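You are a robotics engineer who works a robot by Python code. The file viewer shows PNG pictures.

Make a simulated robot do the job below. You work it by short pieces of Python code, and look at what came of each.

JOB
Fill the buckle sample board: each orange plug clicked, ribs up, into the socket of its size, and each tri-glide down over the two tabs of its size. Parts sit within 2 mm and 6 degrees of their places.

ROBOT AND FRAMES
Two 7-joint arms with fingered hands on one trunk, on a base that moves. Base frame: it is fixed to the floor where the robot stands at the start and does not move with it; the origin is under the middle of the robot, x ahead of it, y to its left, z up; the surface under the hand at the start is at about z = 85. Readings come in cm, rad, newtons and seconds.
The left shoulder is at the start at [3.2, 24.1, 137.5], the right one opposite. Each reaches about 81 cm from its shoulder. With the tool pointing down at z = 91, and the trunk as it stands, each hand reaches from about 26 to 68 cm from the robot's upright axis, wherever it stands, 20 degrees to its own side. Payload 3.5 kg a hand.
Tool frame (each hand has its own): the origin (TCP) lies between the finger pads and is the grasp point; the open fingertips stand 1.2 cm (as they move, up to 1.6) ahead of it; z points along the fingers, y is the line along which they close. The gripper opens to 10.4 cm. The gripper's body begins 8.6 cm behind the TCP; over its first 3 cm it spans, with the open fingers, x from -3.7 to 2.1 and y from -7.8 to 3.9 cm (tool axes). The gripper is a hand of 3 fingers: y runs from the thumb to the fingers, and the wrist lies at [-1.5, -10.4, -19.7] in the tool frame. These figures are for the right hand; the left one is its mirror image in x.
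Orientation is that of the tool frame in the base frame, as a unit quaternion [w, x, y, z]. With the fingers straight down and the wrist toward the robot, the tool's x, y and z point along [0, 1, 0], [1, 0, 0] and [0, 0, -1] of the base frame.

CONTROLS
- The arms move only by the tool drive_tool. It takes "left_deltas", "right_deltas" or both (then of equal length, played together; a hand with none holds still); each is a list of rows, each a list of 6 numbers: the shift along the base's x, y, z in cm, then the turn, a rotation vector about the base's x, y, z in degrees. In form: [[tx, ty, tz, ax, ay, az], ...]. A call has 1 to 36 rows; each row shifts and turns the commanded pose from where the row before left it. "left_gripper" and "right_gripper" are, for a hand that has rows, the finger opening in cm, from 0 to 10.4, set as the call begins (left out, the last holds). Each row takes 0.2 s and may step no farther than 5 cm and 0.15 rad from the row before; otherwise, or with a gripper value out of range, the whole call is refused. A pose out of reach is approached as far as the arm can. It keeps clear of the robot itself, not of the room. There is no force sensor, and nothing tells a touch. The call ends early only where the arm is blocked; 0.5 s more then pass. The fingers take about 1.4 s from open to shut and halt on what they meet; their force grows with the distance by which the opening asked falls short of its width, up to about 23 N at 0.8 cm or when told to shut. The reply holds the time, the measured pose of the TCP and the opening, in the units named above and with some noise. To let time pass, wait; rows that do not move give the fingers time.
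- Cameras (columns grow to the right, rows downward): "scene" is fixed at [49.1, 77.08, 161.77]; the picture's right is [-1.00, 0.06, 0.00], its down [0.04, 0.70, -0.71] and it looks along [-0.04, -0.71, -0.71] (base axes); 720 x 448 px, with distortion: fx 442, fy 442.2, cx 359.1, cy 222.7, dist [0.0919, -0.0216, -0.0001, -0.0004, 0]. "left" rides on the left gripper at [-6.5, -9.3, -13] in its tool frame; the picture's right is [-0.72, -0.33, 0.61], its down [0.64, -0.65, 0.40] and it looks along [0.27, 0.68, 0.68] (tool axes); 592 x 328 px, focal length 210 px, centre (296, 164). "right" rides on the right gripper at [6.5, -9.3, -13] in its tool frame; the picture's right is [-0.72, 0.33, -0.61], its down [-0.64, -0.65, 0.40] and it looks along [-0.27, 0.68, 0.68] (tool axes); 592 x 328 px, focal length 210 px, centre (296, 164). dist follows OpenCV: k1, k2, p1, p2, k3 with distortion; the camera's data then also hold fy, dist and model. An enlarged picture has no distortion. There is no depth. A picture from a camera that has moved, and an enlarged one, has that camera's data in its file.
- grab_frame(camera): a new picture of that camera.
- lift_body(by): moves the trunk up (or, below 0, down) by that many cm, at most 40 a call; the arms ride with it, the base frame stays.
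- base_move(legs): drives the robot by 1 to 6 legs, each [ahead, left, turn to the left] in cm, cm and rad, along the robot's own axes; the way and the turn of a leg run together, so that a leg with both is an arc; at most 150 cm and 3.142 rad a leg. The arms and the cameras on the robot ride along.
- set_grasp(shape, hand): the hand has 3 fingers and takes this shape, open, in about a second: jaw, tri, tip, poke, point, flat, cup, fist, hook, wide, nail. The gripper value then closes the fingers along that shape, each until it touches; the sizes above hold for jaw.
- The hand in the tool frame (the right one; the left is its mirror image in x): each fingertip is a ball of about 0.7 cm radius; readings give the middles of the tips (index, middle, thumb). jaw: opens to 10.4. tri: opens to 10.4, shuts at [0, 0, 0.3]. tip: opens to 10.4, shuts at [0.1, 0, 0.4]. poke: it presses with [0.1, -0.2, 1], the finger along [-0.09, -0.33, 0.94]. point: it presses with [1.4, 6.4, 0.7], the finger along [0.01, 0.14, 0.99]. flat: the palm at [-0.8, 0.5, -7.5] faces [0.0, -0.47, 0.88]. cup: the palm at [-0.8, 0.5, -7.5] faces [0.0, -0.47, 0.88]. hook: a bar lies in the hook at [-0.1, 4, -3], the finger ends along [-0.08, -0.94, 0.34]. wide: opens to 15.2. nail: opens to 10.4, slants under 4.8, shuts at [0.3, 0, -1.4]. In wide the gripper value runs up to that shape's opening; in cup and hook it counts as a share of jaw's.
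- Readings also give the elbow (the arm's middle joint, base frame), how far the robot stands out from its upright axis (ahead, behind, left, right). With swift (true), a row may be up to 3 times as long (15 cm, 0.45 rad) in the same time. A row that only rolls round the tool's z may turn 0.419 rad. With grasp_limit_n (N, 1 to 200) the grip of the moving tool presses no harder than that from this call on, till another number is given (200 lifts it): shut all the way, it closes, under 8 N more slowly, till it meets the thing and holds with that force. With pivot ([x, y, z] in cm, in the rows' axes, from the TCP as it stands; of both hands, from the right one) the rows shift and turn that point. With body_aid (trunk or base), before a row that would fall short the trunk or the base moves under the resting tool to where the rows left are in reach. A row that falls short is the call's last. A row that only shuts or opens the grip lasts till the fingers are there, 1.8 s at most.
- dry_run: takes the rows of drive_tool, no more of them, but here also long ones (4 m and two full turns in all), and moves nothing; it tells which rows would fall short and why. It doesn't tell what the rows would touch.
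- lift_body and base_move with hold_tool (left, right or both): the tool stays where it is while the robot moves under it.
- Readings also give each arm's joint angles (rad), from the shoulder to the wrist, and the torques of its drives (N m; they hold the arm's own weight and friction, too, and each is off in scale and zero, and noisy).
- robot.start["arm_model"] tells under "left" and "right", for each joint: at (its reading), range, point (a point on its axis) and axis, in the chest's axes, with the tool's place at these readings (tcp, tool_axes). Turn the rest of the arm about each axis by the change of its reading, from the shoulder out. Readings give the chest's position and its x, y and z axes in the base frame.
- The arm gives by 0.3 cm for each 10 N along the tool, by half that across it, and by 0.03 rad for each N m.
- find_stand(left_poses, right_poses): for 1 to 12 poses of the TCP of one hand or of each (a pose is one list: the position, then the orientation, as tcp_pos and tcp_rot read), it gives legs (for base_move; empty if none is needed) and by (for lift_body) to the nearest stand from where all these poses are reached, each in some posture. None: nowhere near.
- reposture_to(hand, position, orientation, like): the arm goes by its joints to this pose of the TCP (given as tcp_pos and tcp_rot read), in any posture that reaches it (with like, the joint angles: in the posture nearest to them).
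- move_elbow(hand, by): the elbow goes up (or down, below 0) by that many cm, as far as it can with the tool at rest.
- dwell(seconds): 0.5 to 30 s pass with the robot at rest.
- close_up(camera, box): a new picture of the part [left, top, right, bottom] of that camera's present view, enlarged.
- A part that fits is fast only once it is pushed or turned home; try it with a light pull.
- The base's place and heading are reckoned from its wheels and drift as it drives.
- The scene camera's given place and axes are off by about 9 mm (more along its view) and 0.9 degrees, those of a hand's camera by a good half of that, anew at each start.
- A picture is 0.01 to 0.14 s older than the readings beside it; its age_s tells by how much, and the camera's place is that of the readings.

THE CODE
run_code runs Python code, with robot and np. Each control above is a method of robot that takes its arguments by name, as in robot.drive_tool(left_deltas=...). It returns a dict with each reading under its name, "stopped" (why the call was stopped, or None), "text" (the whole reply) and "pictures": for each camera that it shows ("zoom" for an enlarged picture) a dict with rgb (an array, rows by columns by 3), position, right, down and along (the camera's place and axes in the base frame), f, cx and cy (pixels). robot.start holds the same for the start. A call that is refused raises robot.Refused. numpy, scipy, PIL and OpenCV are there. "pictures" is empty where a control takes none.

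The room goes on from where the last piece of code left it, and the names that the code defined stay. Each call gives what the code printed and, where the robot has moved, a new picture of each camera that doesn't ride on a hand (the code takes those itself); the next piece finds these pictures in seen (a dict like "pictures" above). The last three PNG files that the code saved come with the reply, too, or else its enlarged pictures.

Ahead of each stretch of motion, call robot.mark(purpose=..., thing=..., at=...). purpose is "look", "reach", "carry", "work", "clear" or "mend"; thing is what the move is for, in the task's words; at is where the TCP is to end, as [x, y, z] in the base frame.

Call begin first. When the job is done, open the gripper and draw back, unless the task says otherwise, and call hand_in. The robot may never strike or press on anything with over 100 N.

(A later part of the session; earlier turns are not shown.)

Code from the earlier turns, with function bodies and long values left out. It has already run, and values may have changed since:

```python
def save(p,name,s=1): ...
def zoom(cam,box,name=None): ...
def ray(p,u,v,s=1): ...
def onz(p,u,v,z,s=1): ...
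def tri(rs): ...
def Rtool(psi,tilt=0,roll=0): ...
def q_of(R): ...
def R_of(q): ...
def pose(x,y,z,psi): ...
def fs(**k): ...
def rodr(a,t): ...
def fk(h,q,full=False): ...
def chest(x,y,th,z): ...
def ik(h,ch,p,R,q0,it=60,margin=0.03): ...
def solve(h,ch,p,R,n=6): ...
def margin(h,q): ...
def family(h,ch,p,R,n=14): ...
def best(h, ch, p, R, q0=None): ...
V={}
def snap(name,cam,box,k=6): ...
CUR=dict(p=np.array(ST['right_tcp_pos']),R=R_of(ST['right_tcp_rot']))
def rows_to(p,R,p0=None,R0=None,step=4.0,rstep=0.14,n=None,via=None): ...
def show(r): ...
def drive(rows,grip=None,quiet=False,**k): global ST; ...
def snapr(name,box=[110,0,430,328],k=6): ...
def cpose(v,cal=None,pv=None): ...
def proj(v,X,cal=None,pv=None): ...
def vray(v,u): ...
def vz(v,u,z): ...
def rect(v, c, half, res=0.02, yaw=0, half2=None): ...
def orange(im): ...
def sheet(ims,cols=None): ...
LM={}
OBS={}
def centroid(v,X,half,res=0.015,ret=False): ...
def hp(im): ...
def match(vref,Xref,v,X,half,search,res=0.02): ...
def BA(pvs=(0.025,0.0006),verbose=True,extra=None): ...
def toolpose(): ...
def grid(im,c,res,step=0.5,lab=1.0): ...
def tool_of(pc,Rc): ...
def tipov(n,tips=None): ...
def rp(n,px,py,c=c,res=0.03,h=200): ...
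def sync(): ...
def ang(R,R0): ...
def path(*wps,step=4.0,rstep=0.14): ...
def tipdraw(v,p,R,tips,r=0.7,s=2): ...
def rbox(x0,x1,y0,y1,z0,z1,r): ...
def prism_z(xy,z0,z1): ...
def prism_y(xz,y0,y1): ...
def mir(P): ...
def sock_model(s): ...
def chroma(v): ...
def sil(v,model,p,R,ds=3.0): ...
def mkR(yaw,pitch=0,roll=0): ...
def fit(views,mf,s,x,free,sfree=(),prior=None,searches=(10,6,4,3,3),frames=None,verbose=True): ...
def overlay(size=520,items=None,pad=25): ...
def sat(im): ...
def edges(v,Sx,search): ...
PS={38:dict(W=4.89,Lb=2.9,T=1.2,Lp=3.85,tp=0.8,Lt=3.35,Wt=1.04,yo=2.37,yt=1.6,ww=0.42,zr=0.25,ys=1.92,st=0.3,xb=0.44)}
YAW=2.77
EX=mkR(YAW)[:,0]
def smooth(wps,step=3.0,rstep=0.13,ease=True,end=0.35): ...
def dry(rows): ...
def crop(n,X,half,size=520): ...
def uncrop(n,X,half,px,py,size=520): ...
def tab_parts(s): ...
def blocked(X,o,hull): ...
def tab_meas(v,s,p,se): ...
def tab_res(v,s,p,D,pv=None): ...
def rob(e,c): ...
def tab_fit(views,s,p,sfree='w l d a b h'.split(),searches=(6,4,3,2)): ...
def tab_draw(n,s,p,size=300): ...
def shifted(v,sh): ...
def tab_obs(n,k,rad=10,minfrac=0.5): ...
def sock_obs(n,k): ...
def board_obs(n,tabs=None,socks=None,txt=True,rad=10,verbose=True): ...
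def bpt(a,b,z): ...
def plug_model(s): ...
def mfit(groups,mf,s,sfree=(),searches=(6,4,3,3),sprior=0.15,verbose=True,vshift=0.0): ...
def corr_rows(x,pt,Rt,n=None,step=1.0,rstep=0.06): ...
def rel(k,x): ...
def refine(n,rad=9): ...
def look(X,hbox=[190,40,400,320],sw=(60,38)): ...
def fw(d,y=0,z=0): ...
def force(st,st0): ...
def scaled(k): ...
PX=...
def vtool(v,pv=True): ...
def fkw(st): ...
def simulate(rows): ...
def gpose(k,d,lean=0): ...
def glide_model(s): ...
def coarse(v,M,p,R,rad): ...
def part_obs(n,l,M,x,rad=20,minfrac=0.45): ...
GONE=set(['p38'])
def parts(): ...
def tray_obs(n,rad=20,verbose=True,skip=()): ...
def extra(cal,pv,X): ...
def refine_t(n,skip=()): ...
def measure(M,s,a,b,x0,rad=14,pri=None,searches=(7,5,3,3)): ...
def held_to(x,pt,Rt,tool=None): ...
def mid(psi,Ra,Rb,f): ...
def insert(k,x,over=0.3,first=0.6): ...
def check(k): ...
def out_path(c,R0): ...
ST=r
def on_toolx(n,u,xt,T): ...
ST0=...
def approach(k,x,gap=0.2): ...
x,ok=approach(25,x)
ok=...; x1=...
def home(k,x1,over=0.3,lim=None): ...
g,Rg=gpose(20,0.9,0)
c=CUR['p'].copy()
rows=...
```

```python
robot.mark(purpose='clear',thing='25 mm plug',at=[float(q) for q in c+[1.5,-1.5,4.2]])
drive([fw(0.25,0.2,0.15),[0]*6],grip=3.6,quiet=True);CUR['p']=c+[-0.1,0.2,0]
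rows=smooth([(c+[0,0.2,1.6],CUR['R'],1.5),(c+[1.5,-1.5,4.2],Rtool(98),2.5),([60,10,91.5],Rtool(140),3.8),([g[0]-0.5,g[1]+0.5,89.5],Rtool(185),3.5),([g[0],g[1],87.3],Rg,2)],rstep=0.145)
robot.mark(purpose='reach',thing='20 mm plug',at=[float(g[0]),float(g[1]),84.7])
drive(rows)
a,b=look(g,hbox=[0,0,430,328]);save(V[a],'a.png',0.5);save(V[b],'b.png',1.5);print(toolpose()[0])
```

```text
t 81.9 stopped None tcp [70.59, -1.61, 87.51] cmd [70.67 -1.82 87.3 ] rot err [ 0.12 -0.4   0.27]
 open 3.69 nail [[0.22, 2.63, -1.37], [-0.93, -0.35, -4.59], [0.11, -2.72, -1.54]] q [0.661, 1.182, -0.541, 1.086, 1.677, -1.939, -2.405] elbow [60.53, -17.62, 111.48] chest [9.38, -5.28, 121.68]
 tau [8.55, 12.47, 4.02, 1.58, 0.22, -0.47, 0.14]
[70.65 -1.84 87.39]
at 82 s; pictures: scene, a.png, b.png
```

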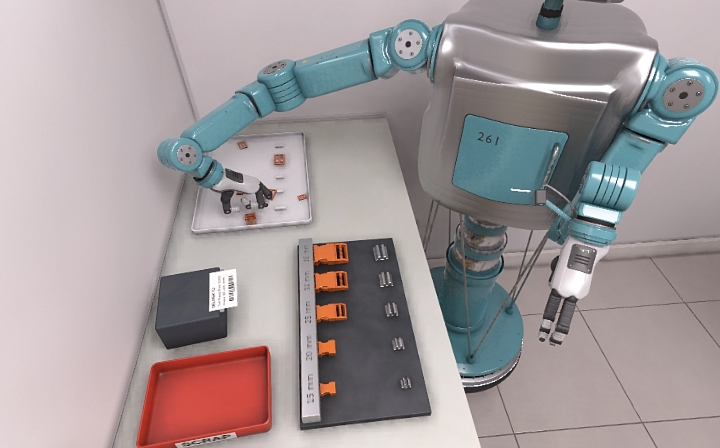

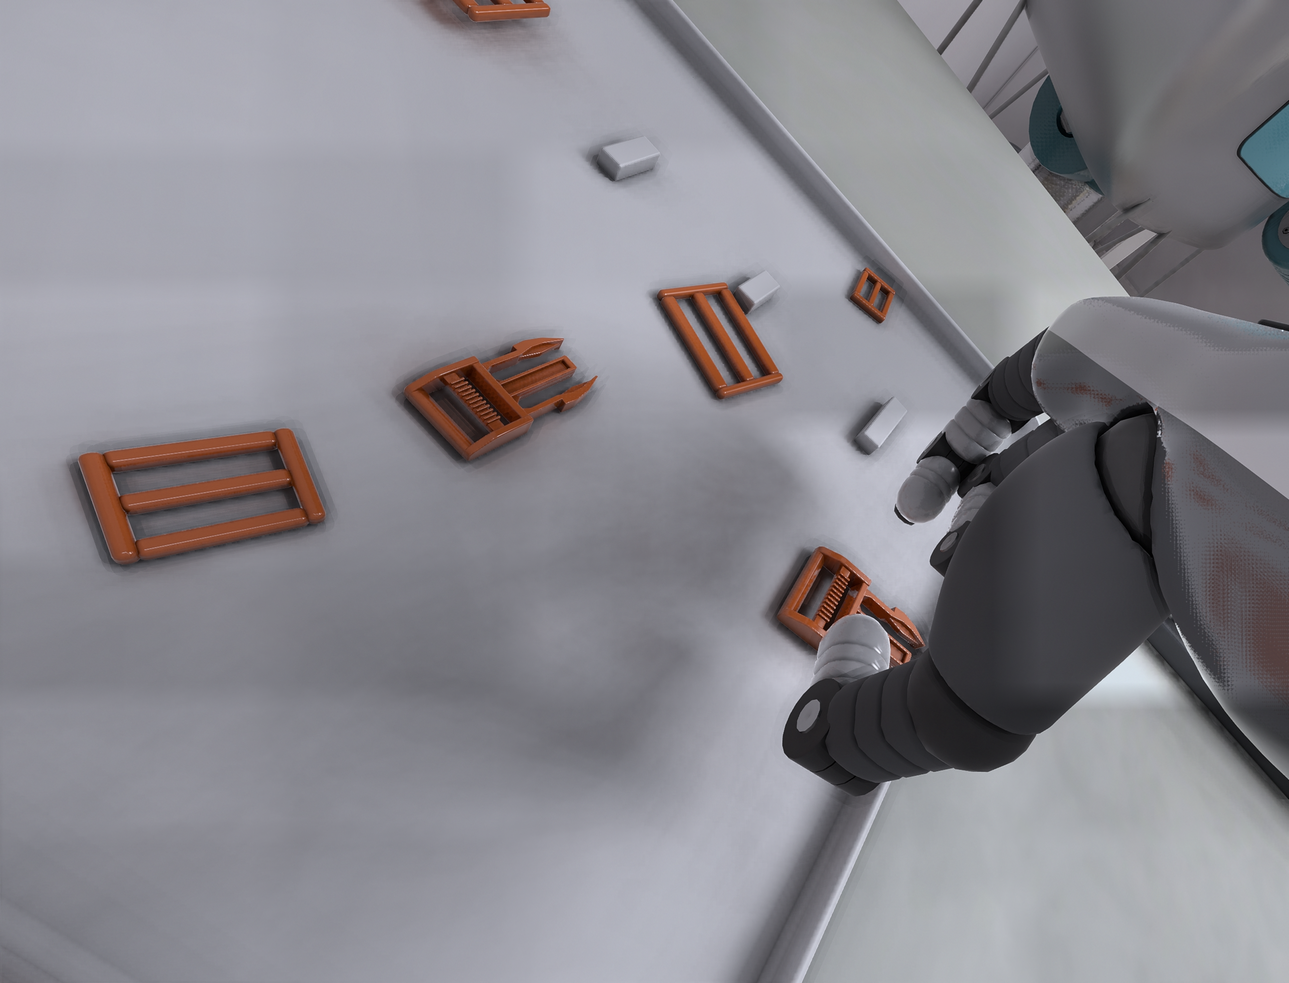

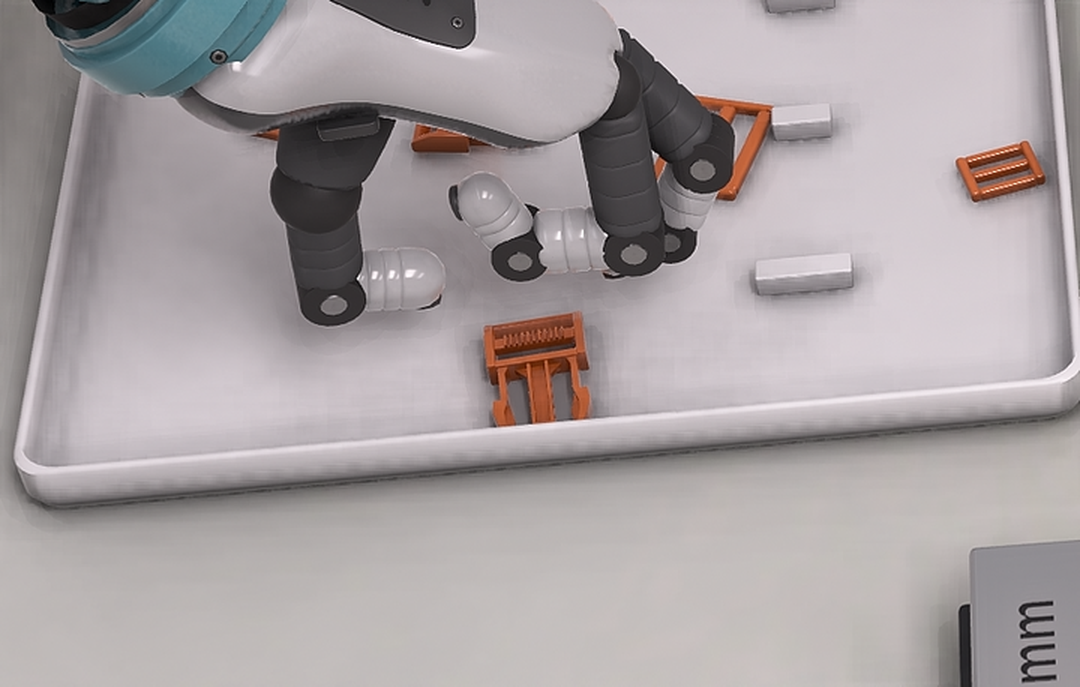

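```python
tray_obs(a,rad=20)
keep={'sT0','sB0','sL0','r0','r1','r2','r3','r6','r11','r16','r22','r26','r36','r37',a}
for k_ in [k_ for k_ in OBS if k_[0] not in keep]: OBS.pop(k_)
sX=BA(pvs=(0.06,0.001),extra=extra)
for k_ in(20,15): PX[k_][:3]=LM['p%d'%k_]
g,Rg=gpose(20,0.9,0);CUR['p'],CUR['R']=vtool(V[a]);tg=g-Rg@np.array([0.2,0.0,0]);tg[2]=84.62;ST1=ST;print(CUR['p'],tg)
drive(smooth([([tg[0],tg[1],86.0],Rg,1.4),(tg,Rg,0.6)]));print(toolpose()[0],'force',force(ST,ST1))
a,b=look(g,hbox=[190,100,420,320]);p,R=toolpose()
save(sheet([tipdraw(V[b],p,R,ST['right_fingertips'],s=3)[300:1000,700:1450],tipdraw(V[a],p,R,ST['right_fingertips'],s=1)[200:900,250:950]]),'a.png')
```

```text
r41 [('p15', [-13.7, -14.9]), ('p20', [-12.5, -12.1]), ('gD', [-10.7, -11.5]), ('gC', [-18.0, -21.6]), ('gE', [-5.4, -12.0])]
cost 33.0 n 198
right [ 0.45  0.81 -0.32] [-0.05 -0.25  0.35] +- [0.09 0.07 0.11] [0.05 0.06 0.06]
scene [-0.13 -0.32 -0.3 ] [-0.57  0.38 -0.1 ] +- [0.18 0.16 0.15] [0.06 0.09 0.08]
  sT0 9 rms px 0.2
  r1 24 rms px 0.5 [-0.   -0.05 -0.04] [-0.    0.03 -0.03]
  r2 10 rms px 0.2 [0.04 0.03 0.  ] [-0.01 -0.01 -0.05]
  sB0 20 rms px 0.2
  r0 14 rms px 0.2 [-0.04 -0.02 -0.04] [-0.05  0.01  0.07]
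  r3 7 rms px 0.3 [-0.09 -0.02  0.05] [0.05 0.03 0.02]
  sL0 3 rms px 0.0
  r6 6 rms px 0.4 [-0.04  0.02 -0.03] [-0.07 -0.02  0.02]
  r11 8 rms px 0.2 [-0.06 -0.   -0.04] [0.04 0.05 0.  ]
  r16 5 rms px 0.5 [ 0.03 -0.02  0.03] [-0.02 -0.02  0.  ]
  r22 6 rms px 0.2 [ 0.03 -0.04  0.02] [ 0.01 -0.02 -0.01]
  r26 3 rms px 0.2 [ 0.03 -0.03  0.02] [-0.01  0.    0.02]
  r36 5 rms px 0.2 [ 0.06 -0.05 -0.  ] [ 0.02  0.02 -0.02]
  r37 5 rms px 0.1 [0.03 0.08 0.01] [ 0.01 -0.01 -0.01]
  r41 5 rms px 0.6 [0.01 0.11 0.02] [ 0.04 -0.02 -0.01]
[70.67 -1.72 87.41] [70.65 -1.67 84.62]
t 83.2 stopped None tcp [70.42, -1.56, 84.67] cmd [70.65 -1.67 84.62] rot err [-0.41  0.04  0.27]
 open 3.73 nail [[0.22, 2.63, -1.37], [-0.93, -0.35, -4.59], [0.17, -2.55, -1.52]] q [0.668, 1.122, -0.565, 0.997, 1.625, -1.915, -2.461] elbow [59.78, -16.49, 110.32] chest [9.33, -5.3, 121.69]
 tau [8.09, 11.54, 3.1, 1.53, 0.2, -0.28, 0.09]
[70.68 -1.63 84.68] force [-0.7   0.11 -2.84]
at 83 s; pictures: scene, a.png
```

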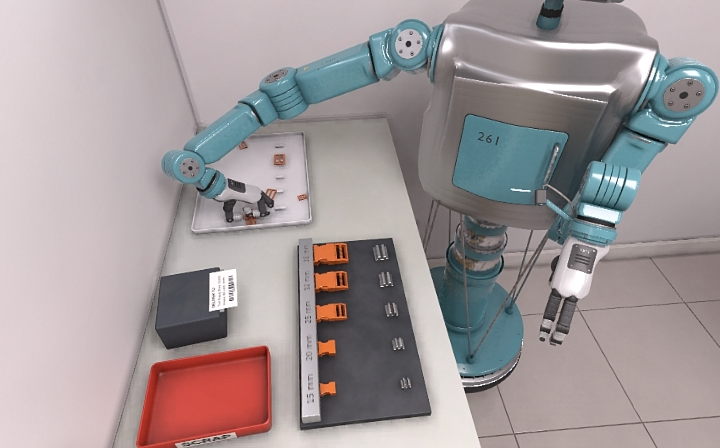

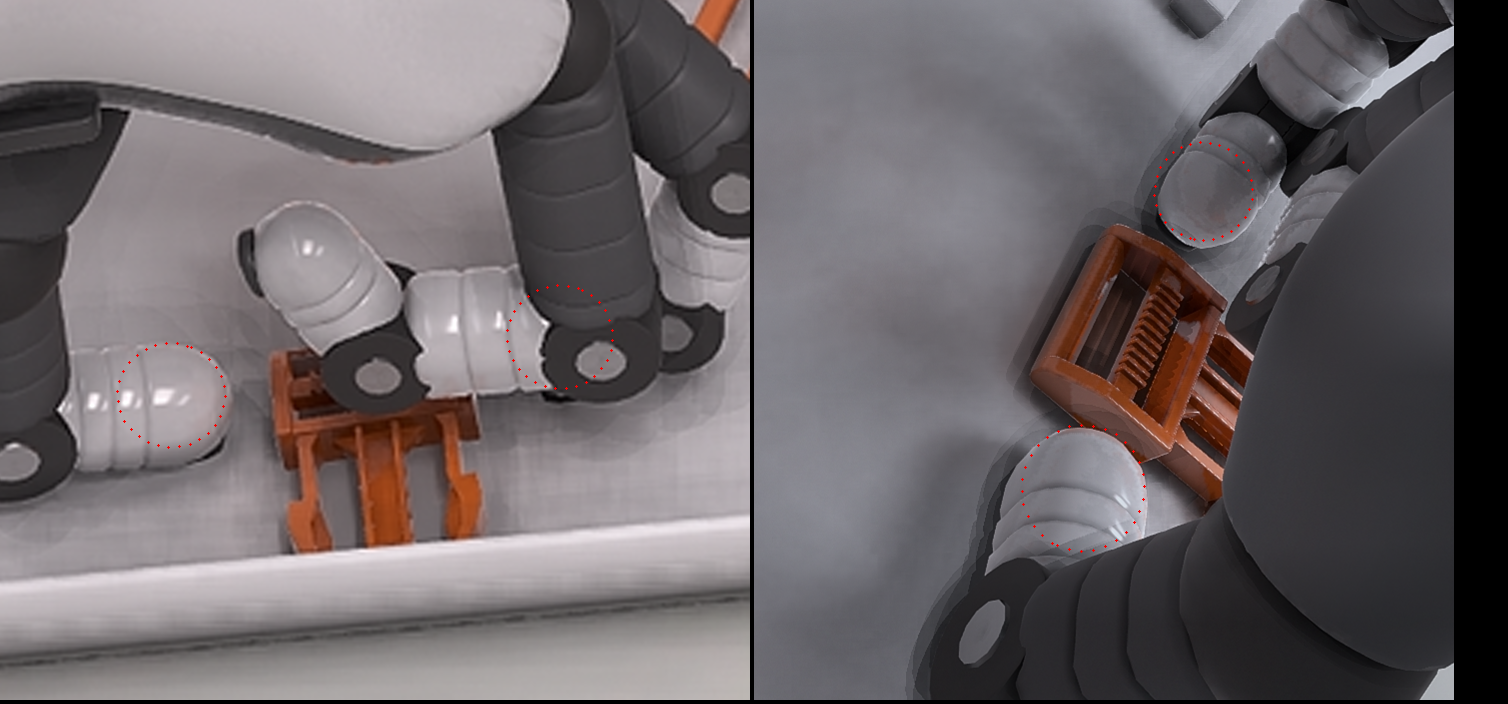

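```python
drive([[0]*6]*1,grip=0,grasp_limit_n=6)
robot.mark(purpose='carry',thing='20 mm plug',at=[47,36,87.1]);GONE.add('p20')
drive([[0,0,0.8,0,0,0]]*2)
a,b=look(g,hbox=[100,40,420,320]);refine_t(a)
x=measure(plug_model,PS[20],a,b,PX[20]+[0,0,1.5,0,0,0]);save(sheet(overlay(700,pad=70)),'b.png');p,R=vtool(V[a]);print(R.T@(x[:3]-p))
```

```text
t 84.3 stopped None tcp [70.53, -1.72, 84.65] cmd [70.65 -1.67 84.62] rot err [-0.43  0.21  0.27]
 open 2.42 nail [[0.27, 1.72, -1.51], [-0.79, -0.39, -4.81], [0.16, -2.04, -1.63]] q [0.668, 1.122, -0.565, 0.997, 1.623, -1.915, -2.461] elbow [60.36, -16.48, 110.48] chest [9.37, -5.29, 121.68]
 tau [7.97, 11.56, 3.33, 0.96, 0.18, -0.4, 0.06]
t 85.2 stopped None tcp [70.44, -1.9, 86.22] cmd [70.65 -1.67 86.22] rot err [-0.41  0.04  0.27]
 open 2.18 nail [[0.31, 1.84, -1.36], [-0.95, -0.37, -5.79], [0.15, -1.91, -1.52]] q [0.656, 1.157, -0.546, 1.047, 1.653, -1.932, -2.429] elbow [60.22, -17.07, 111.07] chest [9.36, -5.3, 121.68]
 tau [8.97, 11.82, 3.76, 1.04, 0.2, -0.62, 0.05]
r43 PV [-0.03 -0.07  0.01] [-0.02 -0.02 -0.  ] {'p15': [-0.1, -0.3], 'gD': [0.6, -0.5], 'gE': [-0.9, 1.4]}
['s43', 'r43'] [ 70.499  -1.289  87.08  100.246   2.002  -1.272] sd [0.012 0.008 0.014 0.276 0.412 0.537]
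[('s43', 72, 0.21, [-0.0, -0.0, 0.1]), ('r43', 146, 0.22, [-0.1, 0.0, -0.0])]
[-0.69 -0.02 -1.  ]
at 85 s; pictures: scene, b.png
```

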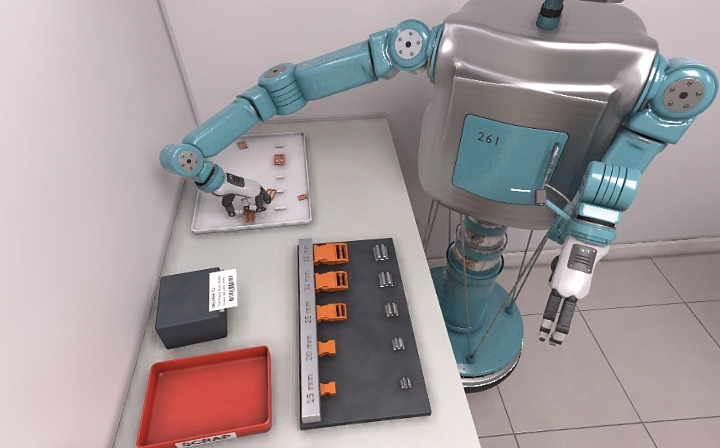

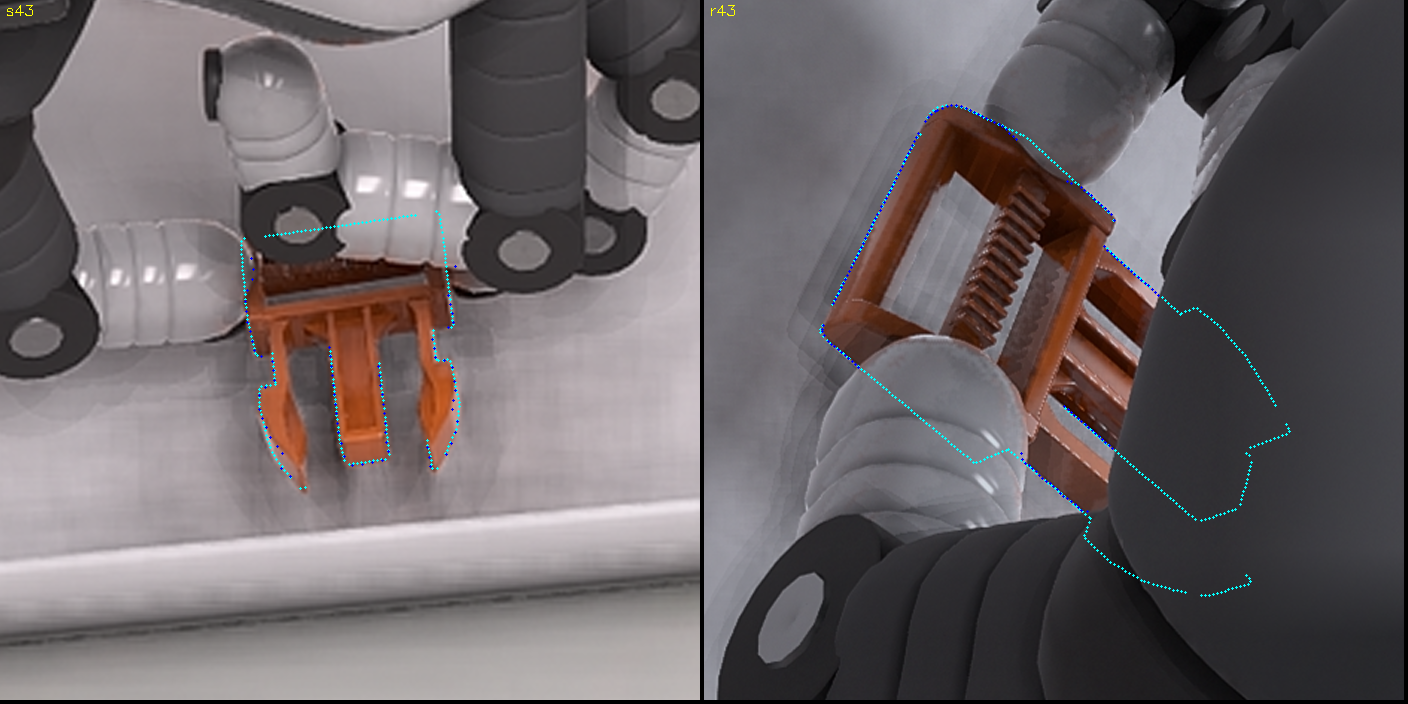

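```python
k=20;T=vtool(V[a]);CUR['p'],CUR['R']=T
pt=LM['s20']-EX*(PS[k]['Lp']+0.7)-[0,0,0.1];tp_,tR=held_to(x,pt,mkR(YAW),T);print(tp_,ang(tR,Rtool(92.8)))
c=CUR['p'].copy();R0=CUR['R'].copy()
rows=smooth([(c+[-1,0.5,4],mid(0,R0,tR,0.1),2.2),([58,13,91.8],mid(0,R0,tR,0.55),3.8),([50,31,91.8],mid(0,R0,tR,0.95),3.8),(tp_+[0.3,-0.6,3.6],tR,3),(tp_+[0,0,1.6],tR,1.8),(tp_,tR,1.0)]);simulate(rows)
if dry(rows):
    robot.mark(purpose='carry',thing='20 mm plug',at=[float(q) for q in tp_]);drive(rows);ST0=ST
    a,b=look(pt);refine(a);x=measure(plug_model,PS[k],a,b,np.r_[pt,YAW,0,0]);rel(k,x);save(sheet(overlay(750,pad=70)),'b.png')
```

```text
[46.63 35.83 87.03] [ 1.43 -1.49  0.17]
sim elbow end [ 52.76  -2.35 102.59] min y -21.1 min z 102.6 q [ 0.84  0.55 -0.79  1.6   0.71 -1.13  0.2 ] True
18 rows: every row is in reach
t 89.3 stopped None tcp [46.48, 36.09, 87.13] cmd [46.63 35.83 87.03] rot err [-0.02 -0.2   0.12]
 open 2.18 nail [[0.31, 1.84, -1.36], [-0.92, -0.27, -5.79], [0.15, -1.91, -1.52]] q [0.862, 0.548, -0.803, 1.602, 0.712, -1.138, 0.215] elbow [52.96, -1.93, 102.76] chest [9.47, -5.22, 121.35]
 tau [14.02, 2.5, 4.34, 3.35, -0.07, 0.55, 0.06]
r44 PV [ 0.09 -0.03 -0.01] [-0.03 -0.05  0.  ] {'x20a': [0.3, -0.3], 'x20b': [0.4, -0.0], 't15': [-0.2, 0.5]}
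['s44', 'r44'] [47.286 36.106 88.095  2.947 -0.228 -0.01 ] sd [0.009 0.011 0.012 0.281 0.402 0.511]
[('s44', 76, 0.19, [0.2, -0.1, -0.0]), ('r44', 150, 0.15, [0.0, -0.0, -0.0])]
plug face [-3.39  0.28 -0.05] tips [-0.69  0.29 -0.04] yaw/pitch/roll [ 0.18 -0.23 -0.01]
at 89 s; pictures: scene, b.png
```

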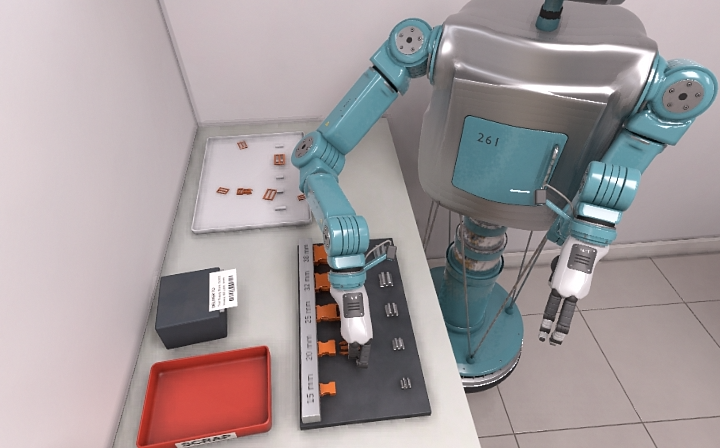

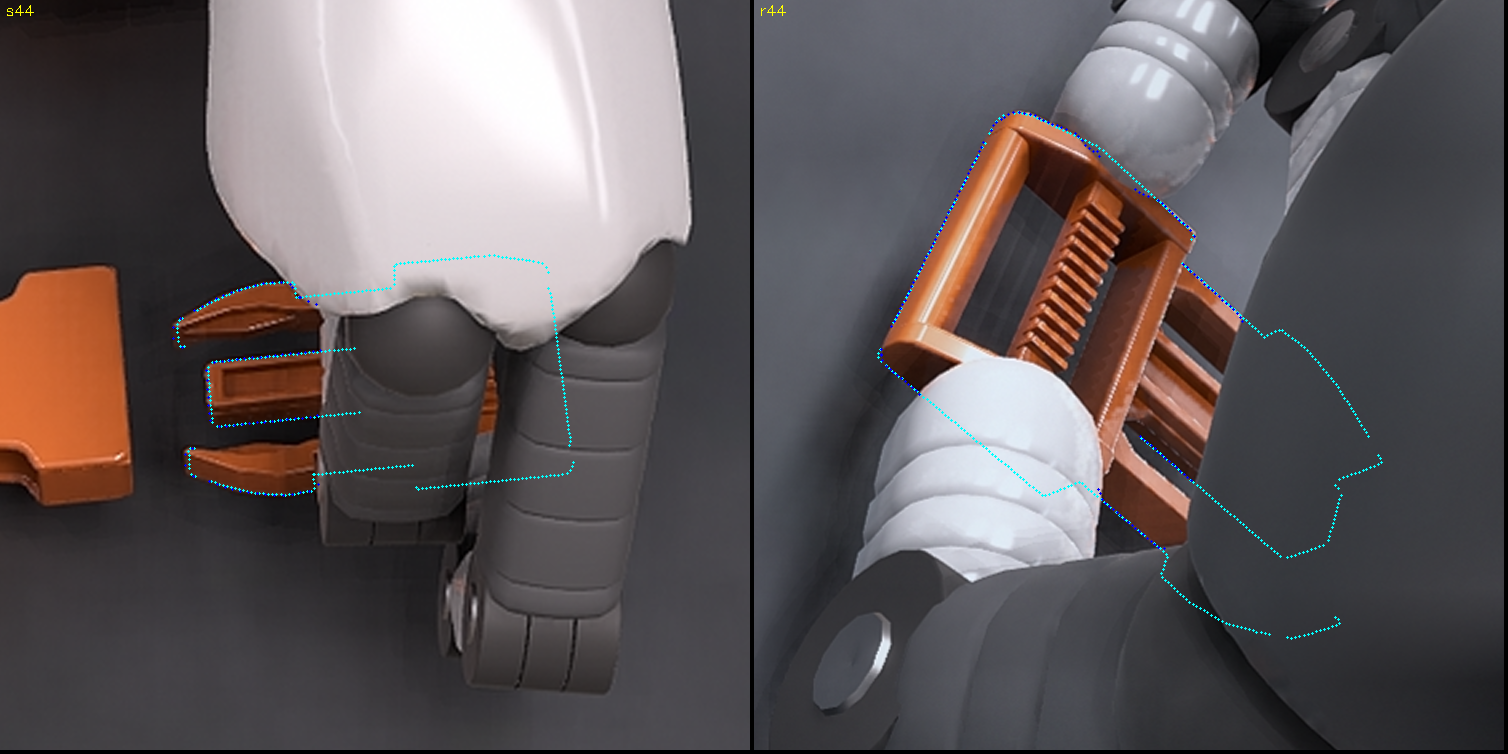

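```python
x,ok=approach(20,x)
if ok:
    x1,ok=insert(20,x,first=0.5)
    if ok: x2=home(20,x1,lim=9)
```

```text
t 90.0 stopped None tcp [47.0, 35.92, 87.16] cmd [47.13 35.58 87.08] rot err [-0.02 -0.43  0.41]
 open 2.18 nail [[0.31, 1.84, -1.36], [-0.92, -0.27, -5.79], [0.15, -1.91, -1.52]] q [0.859, 0.562, -0.798, 1.607, 0.721, -1.133, 0.208] elbow [53.05, -2.65, 102.62] chest [9.47, -5.22, 121.34]
 tau [13.21, 3.19, 4.45, 3.42, -0.06, 0.46, 0.1]
r45 PV [-0.03  0.04 -0.04] [-0.02 -0.02  0.04] {'x20a': [0.1, -0.5], 'x20b': [0.2, -0.2], 't15': [-1.9, 0.3]}
['s45', 'r45'] [47.775 35.847 88.148  2.919 -0.178  0.257] sd [0.009 0.011 0.012 0.276 0.389 0.506]
[('s45', 76, 0.15, [0.2, -0.1, -0.0]), ('r45', 149, 0.15, [-0.1, -0.0, -0.0])]
plug face [-2.91 -0.01  0.  ] tips [-0.22  0.    0.01] yaw/pitch/roll [ 0.15 -0.18  0.26]
plug face [-2.91 -0.01  0.  ] tips [-0.22  0.    0.01] yaw/pitch/roll [ 0.15 -0.18  0.26]
t 91.0 stopped None tcp [47.45, 35.79, 87.22] cmd [47.85 35.62 87.07] rot err [ 0.21 -0.3  -0.05]
 open 2.05 nail [[0.25, 1.75, -1.4], [-0.92, -0.27, -5.79], [0.29, -2.0, -1.44]] q [0.859, 0.567, -0.791, 1.599, 0.73, -1.126, 0.201] elbow [53.46, -2.18, 102.83] chest [9.44, -5.22, 121.35]
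 tau [13.16, 5.59, 5.16, 2.14, -0.74, 0.26, -0.02]
r46 PV [-0.05 -0.06 -0.03] [-0.03 -0.    0.02] {'x20b': [0.2, 0.0], 't15': [-0.3, 0.0]}
['s46', 'r46'] [47.993 35.711 88.009  3.123  1.466  1.748] sd [0.009 0.011 0.013 0.288 0.384 0.457]
[('s46', 51, 0.14, [0.2, -0.1, -0.0]), ('r46', 178, 0.17, [-0.1, -0.0, -0.0])]
plug face [-2.7  -0.15 -0.14] tips [-0.01 -0.13 -0.21] yaw/pitch/roll [0.35 1.47 1.75]
force [ 3.79 -0.63 -0.75]
at 91 s; pictures: scene, a.png
```

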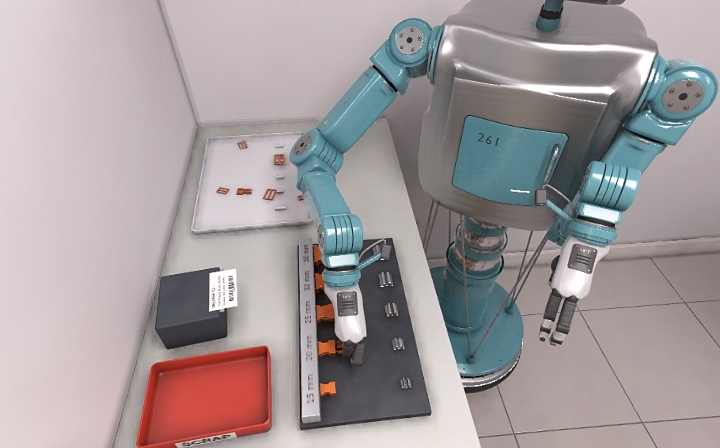

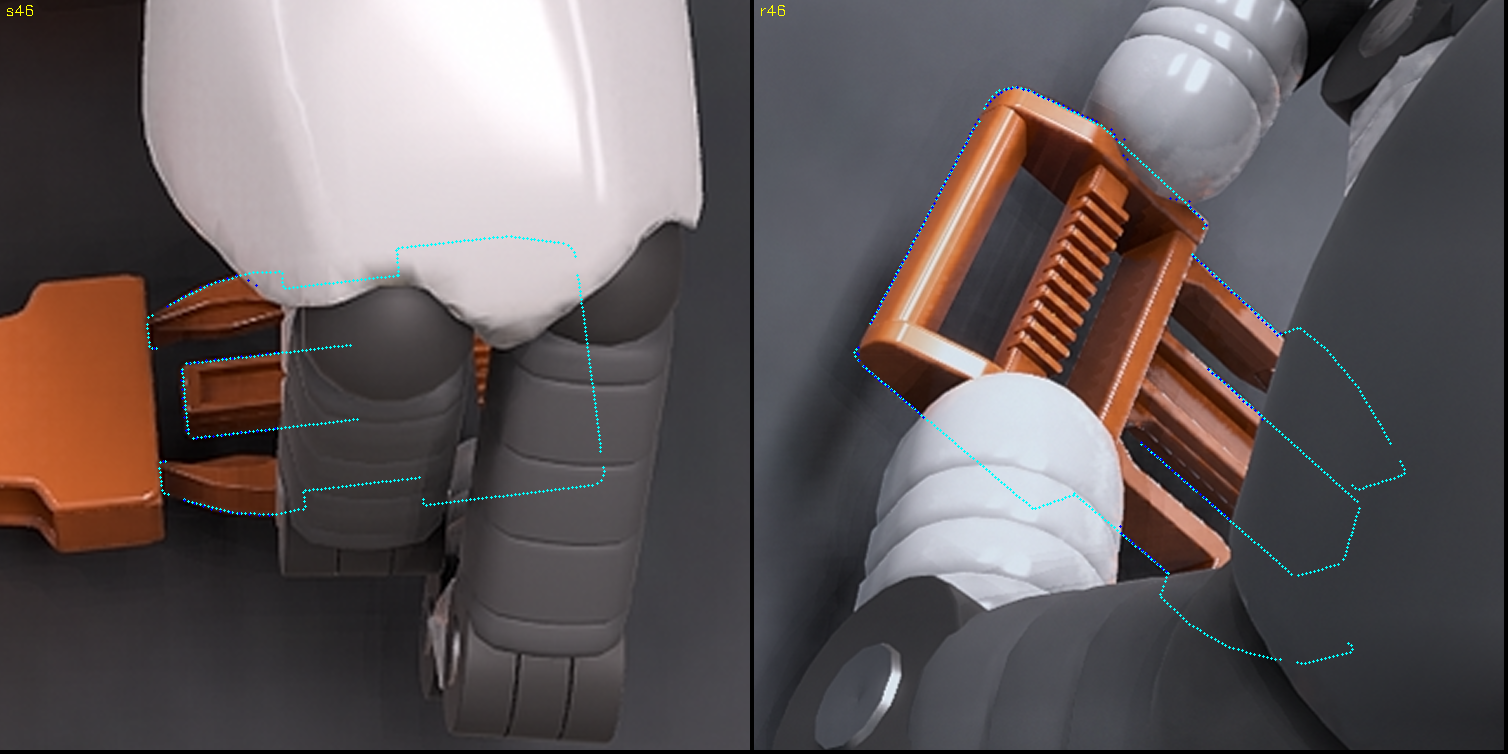

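```python
robot.mark(purpose='mend',thing='20 mm plug',at=[float(q) for q in CUR['p']-EX*0.7])
drive([fw(-0.4,0,0.03),fw(-0.3,0.05,0.1)])
pt=LM['s20']-EX*(PS[20]['Lp']+0.2);a,b=look(pt,hbox=[60,0,430,328]);refine(a)
x=measure(plug_model,PS[20],a,b,np.r_[pt,YAW,0,0],rad=10);rel(20,x);save(sheet(overlay(750,pad=70)),'b.png');save(V[a],'a.png',0.5)
```

```text
t 91.9 stopped None tcp [46.92, 35.81, 87.37] cmd [47.15 35.63 87.2 ] rot err [ 0.1  -0.3  -0.16]
 open 2.09 nail [[0.25, 1.75, -1.4], [-0.92, -0.27, -5.79], [0.12, -1.99, -1.33]] q [0.855, 0.562, -0.794, 1.618, 0.714, -1.141, 0.222] elbow [53.0, -2.27, 102.88] chest [9.48, -5.22, 121.34]
 tau [12.94, 2.92, 4.46, 3.95, -0.15, 0.41, 0.12]
r47 PV [0.02 0.04 0.02] [-0.   -0.02 -0.  ] {'x20b': [0.3, -0.2], 't20': [-0.0, -0.2], 't15': [-0.0, 1.2]}
['s47', 'r47'] [47.542 35.675 88.171  2.831  1.604  1.46 ] sd [0.009 0.011 0.013 0.287 0.386 0.473]
[('s47', 72, 0.2, [0.2, -0.1, -0.0]), ('r47', 166, 0.25, [-0.0, -0.0, -0.0])]
plug face [-3.15 -0.17  0.03] tips [-0.46 -0.16 -0.05] yaw/pitch/roll [0.06 1.6  1.46]
at 92 s; pictures: scene, b.png, a.png
```

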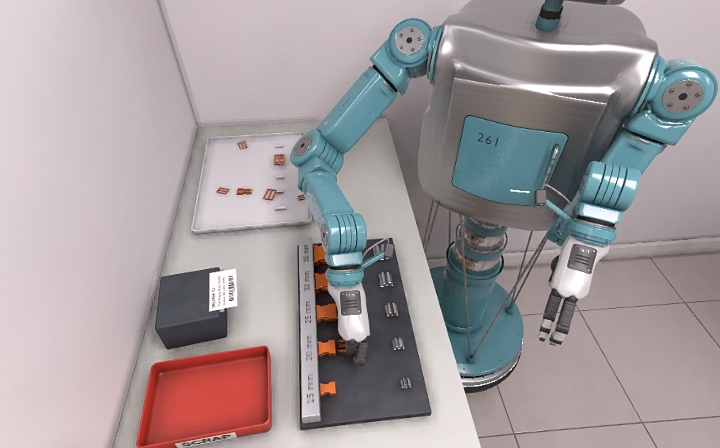

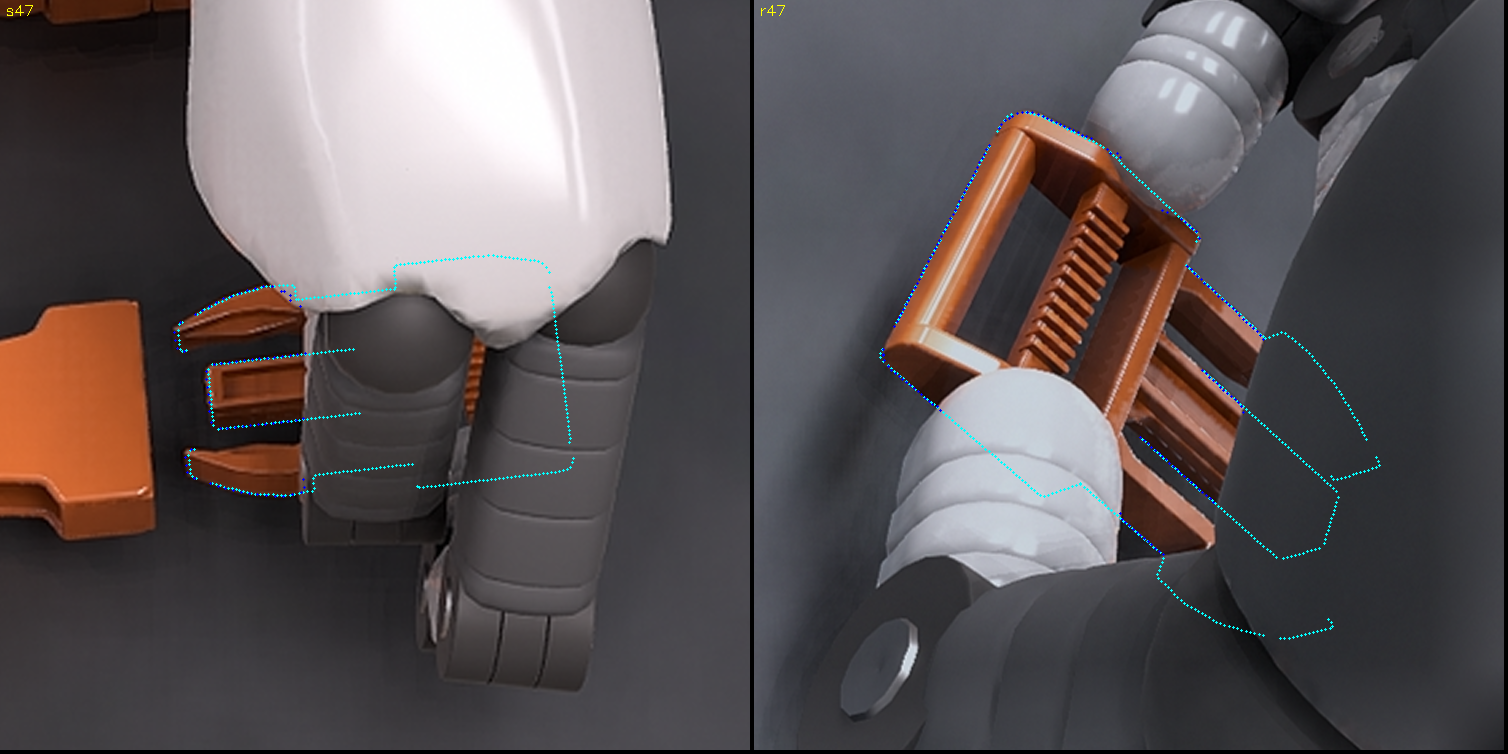

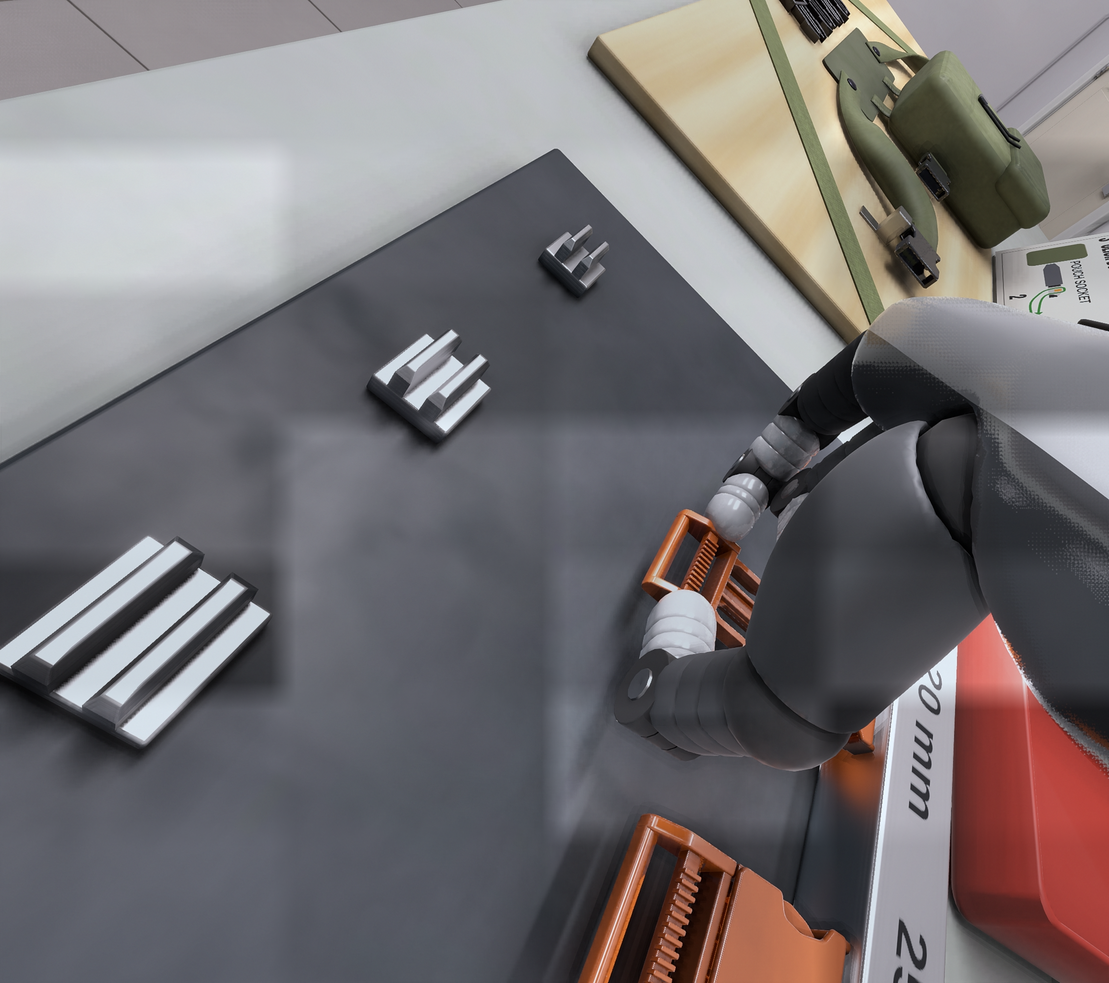

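```python
HB=[20,0,430,328]
p,R=vtool(V[a]);print('face in tool',R.T@(x[:3]-p))
def approach(k,x,gap=0.2,dz=0.0):
    pt=LM['s%d'%k]-EX*(PS[k]['Lp']+gap)+[0,0,dz];rows=corr_rows(x,pt,mkR(YAW),n=2);drive(rows)
    a,b=look(pt,hbox=HB);refine(a);x=measure(plug_model,PS[k],a,b,np.r_[pt,YAW,0,0],rad=8);o,t=rel(k,x);return x,abs(t[1])<0.12 and abs(t[2])<0.05
x,ok=approach(20,x,0.12,0.02)
```

```text
face in tool [-0.52 -0.06 -0.84]
t 92.7 stopped None tcp [47.35, 35.86, 87.25] cmd [47.5  35.79 87.18] rot err [-0.08 -0.28 -0.15]
 open 2.09 nail [[0.22, 1.72, -1.43], [-0.92, -0.27, -5.79], [0.12, -1.99, -1.33]] q [0.88, 0.548, -0.81, 1.592, 0.702, -1.166, 0.211] elbow [53.16, -1.58, 102.97] chest [9.48, -5.23, 121.34]
 tau [13.24, 3.47, 4.24, 3.86, -0.17, 0.52, 0.11]
r48 PV [ 0.01  0.03 -0.09] [-0.02  0.02 -0.03] {'x20b': [-0.7, 0.2], 't20': [0.1, -0.3], 't15': [-0.0, 0.5]}
['s48', 'r48'] [47.854 35.921 88.1    3.181  0.452  0.095] sd [0.008 0.01  0.012 0.263 0.356 0.455]
[('s48', 68, 0.12, [0.1, 0.0, 0.0]), ('r48', 165, 0.18, [-0.2, 0.0, 0.0])]
plug face [-2.83  0.07 -0.05] tips [-0.14  0.08 -0.07] yaw/pitch/roll [0.41 0.45 0.09]
at 93 s; pictures: scene, 1240_zoom.png, 1241_zoom.png, 1242_zoom.png
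```

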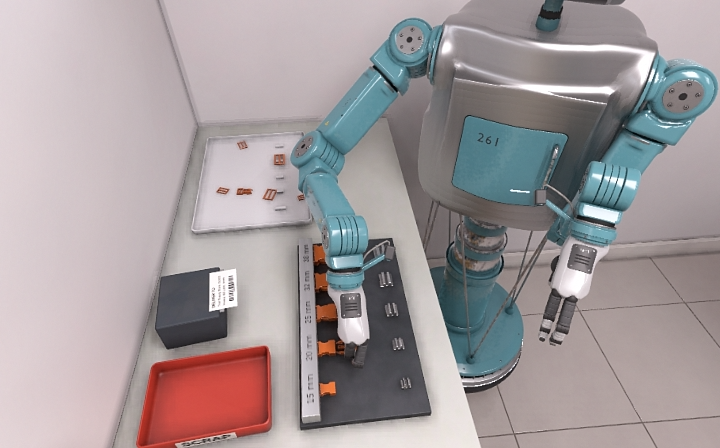

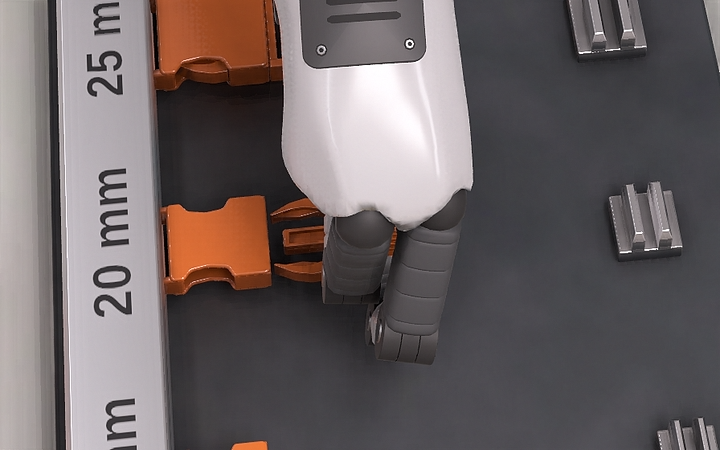

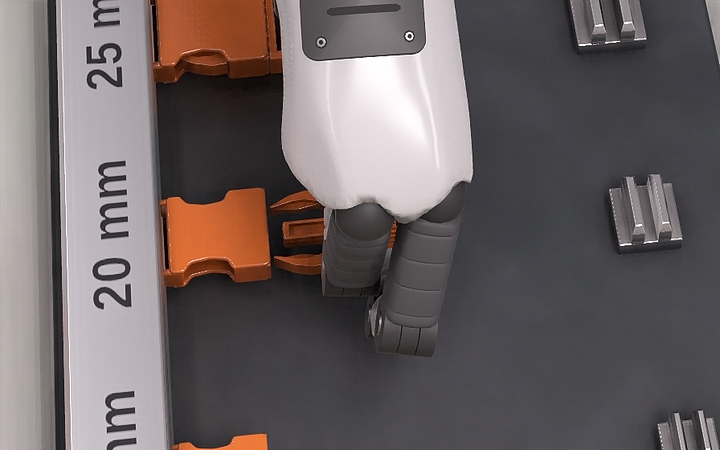

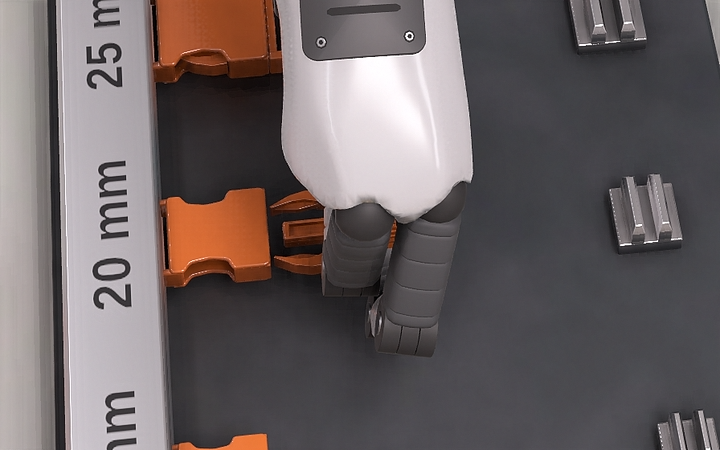

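```python
def meas(k,x,rad=7):
    a,b=look(x[:3],hbox=HB);refine(a);x=measure(plug_model,PS[k],a,b,x,rad=rad);o,t=rel(k,x);save(sheet(overlay(600,pad=60)),'a.png');meas.v=a;return x,o,t
drive([fw(0.04,0,0.1)])
x,o,t=meas(20,x+[0.03,0,0.08,0,0,0])
if -0.015<t[2]<0.05:
    robot.mark(purpose='work',thing='20 mm plug',at=[float(q) for q in CUR['p']+EX*2.8])
    drive([fw(0.2,0,0.015),fw(0.25,0,0.0)]);x,o,t=meas(20,x+[0.4,0.02,0,0,0,0],rad=10);print('force',force(ST,ST0))
```

```text
t 93.1 stopped None tcp [47.43, 35.99, 87.39] cmd [47.54 35.79 87.28] rot err [-0.08 -0.28 -0.15]
 open 2.09 nail [[0.22, 1.72, -1.43], [-0.92, -0.27, -5.79], [0.12, -1.99, -1.33]] q [0.883, 0.546, -0.808, 1.588, 0.705, -1.166, 0.208] elbow [52.96, -1.43, 102.76] chest [9.47, -5.22, 121.35]
 tau [14.04, 2.39, 4.57, 3.33, -0.01, 0.37, 0.05]
r49 PV [-0.01  0.02 -0.03] [0.   0.02 0.02] {'x20b': [-3.8, 0.2], 't25': [0.2, 0.2], 't20': [-5.3, -0.9], 't15': [-3.8, -0.0]}
['s49', 'r49'] [48.013 36.011 88.225  3.164  0.422  0.108] sd [0.01  0.011 0.013 0.294 0.397 0.464]
[('s49', 63, 0.15, [0.0, 0.0, 0.0]), ('r49', 166, 0.19, [-0.3, 0.0, 0.0])]
plug face [-2.67  0.15  0.08] tips [0.03 0.17 0.06] yaw/pitch/roll [0.39 0.42 0.11]
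at 93 s; pictures: scene, a.png
```

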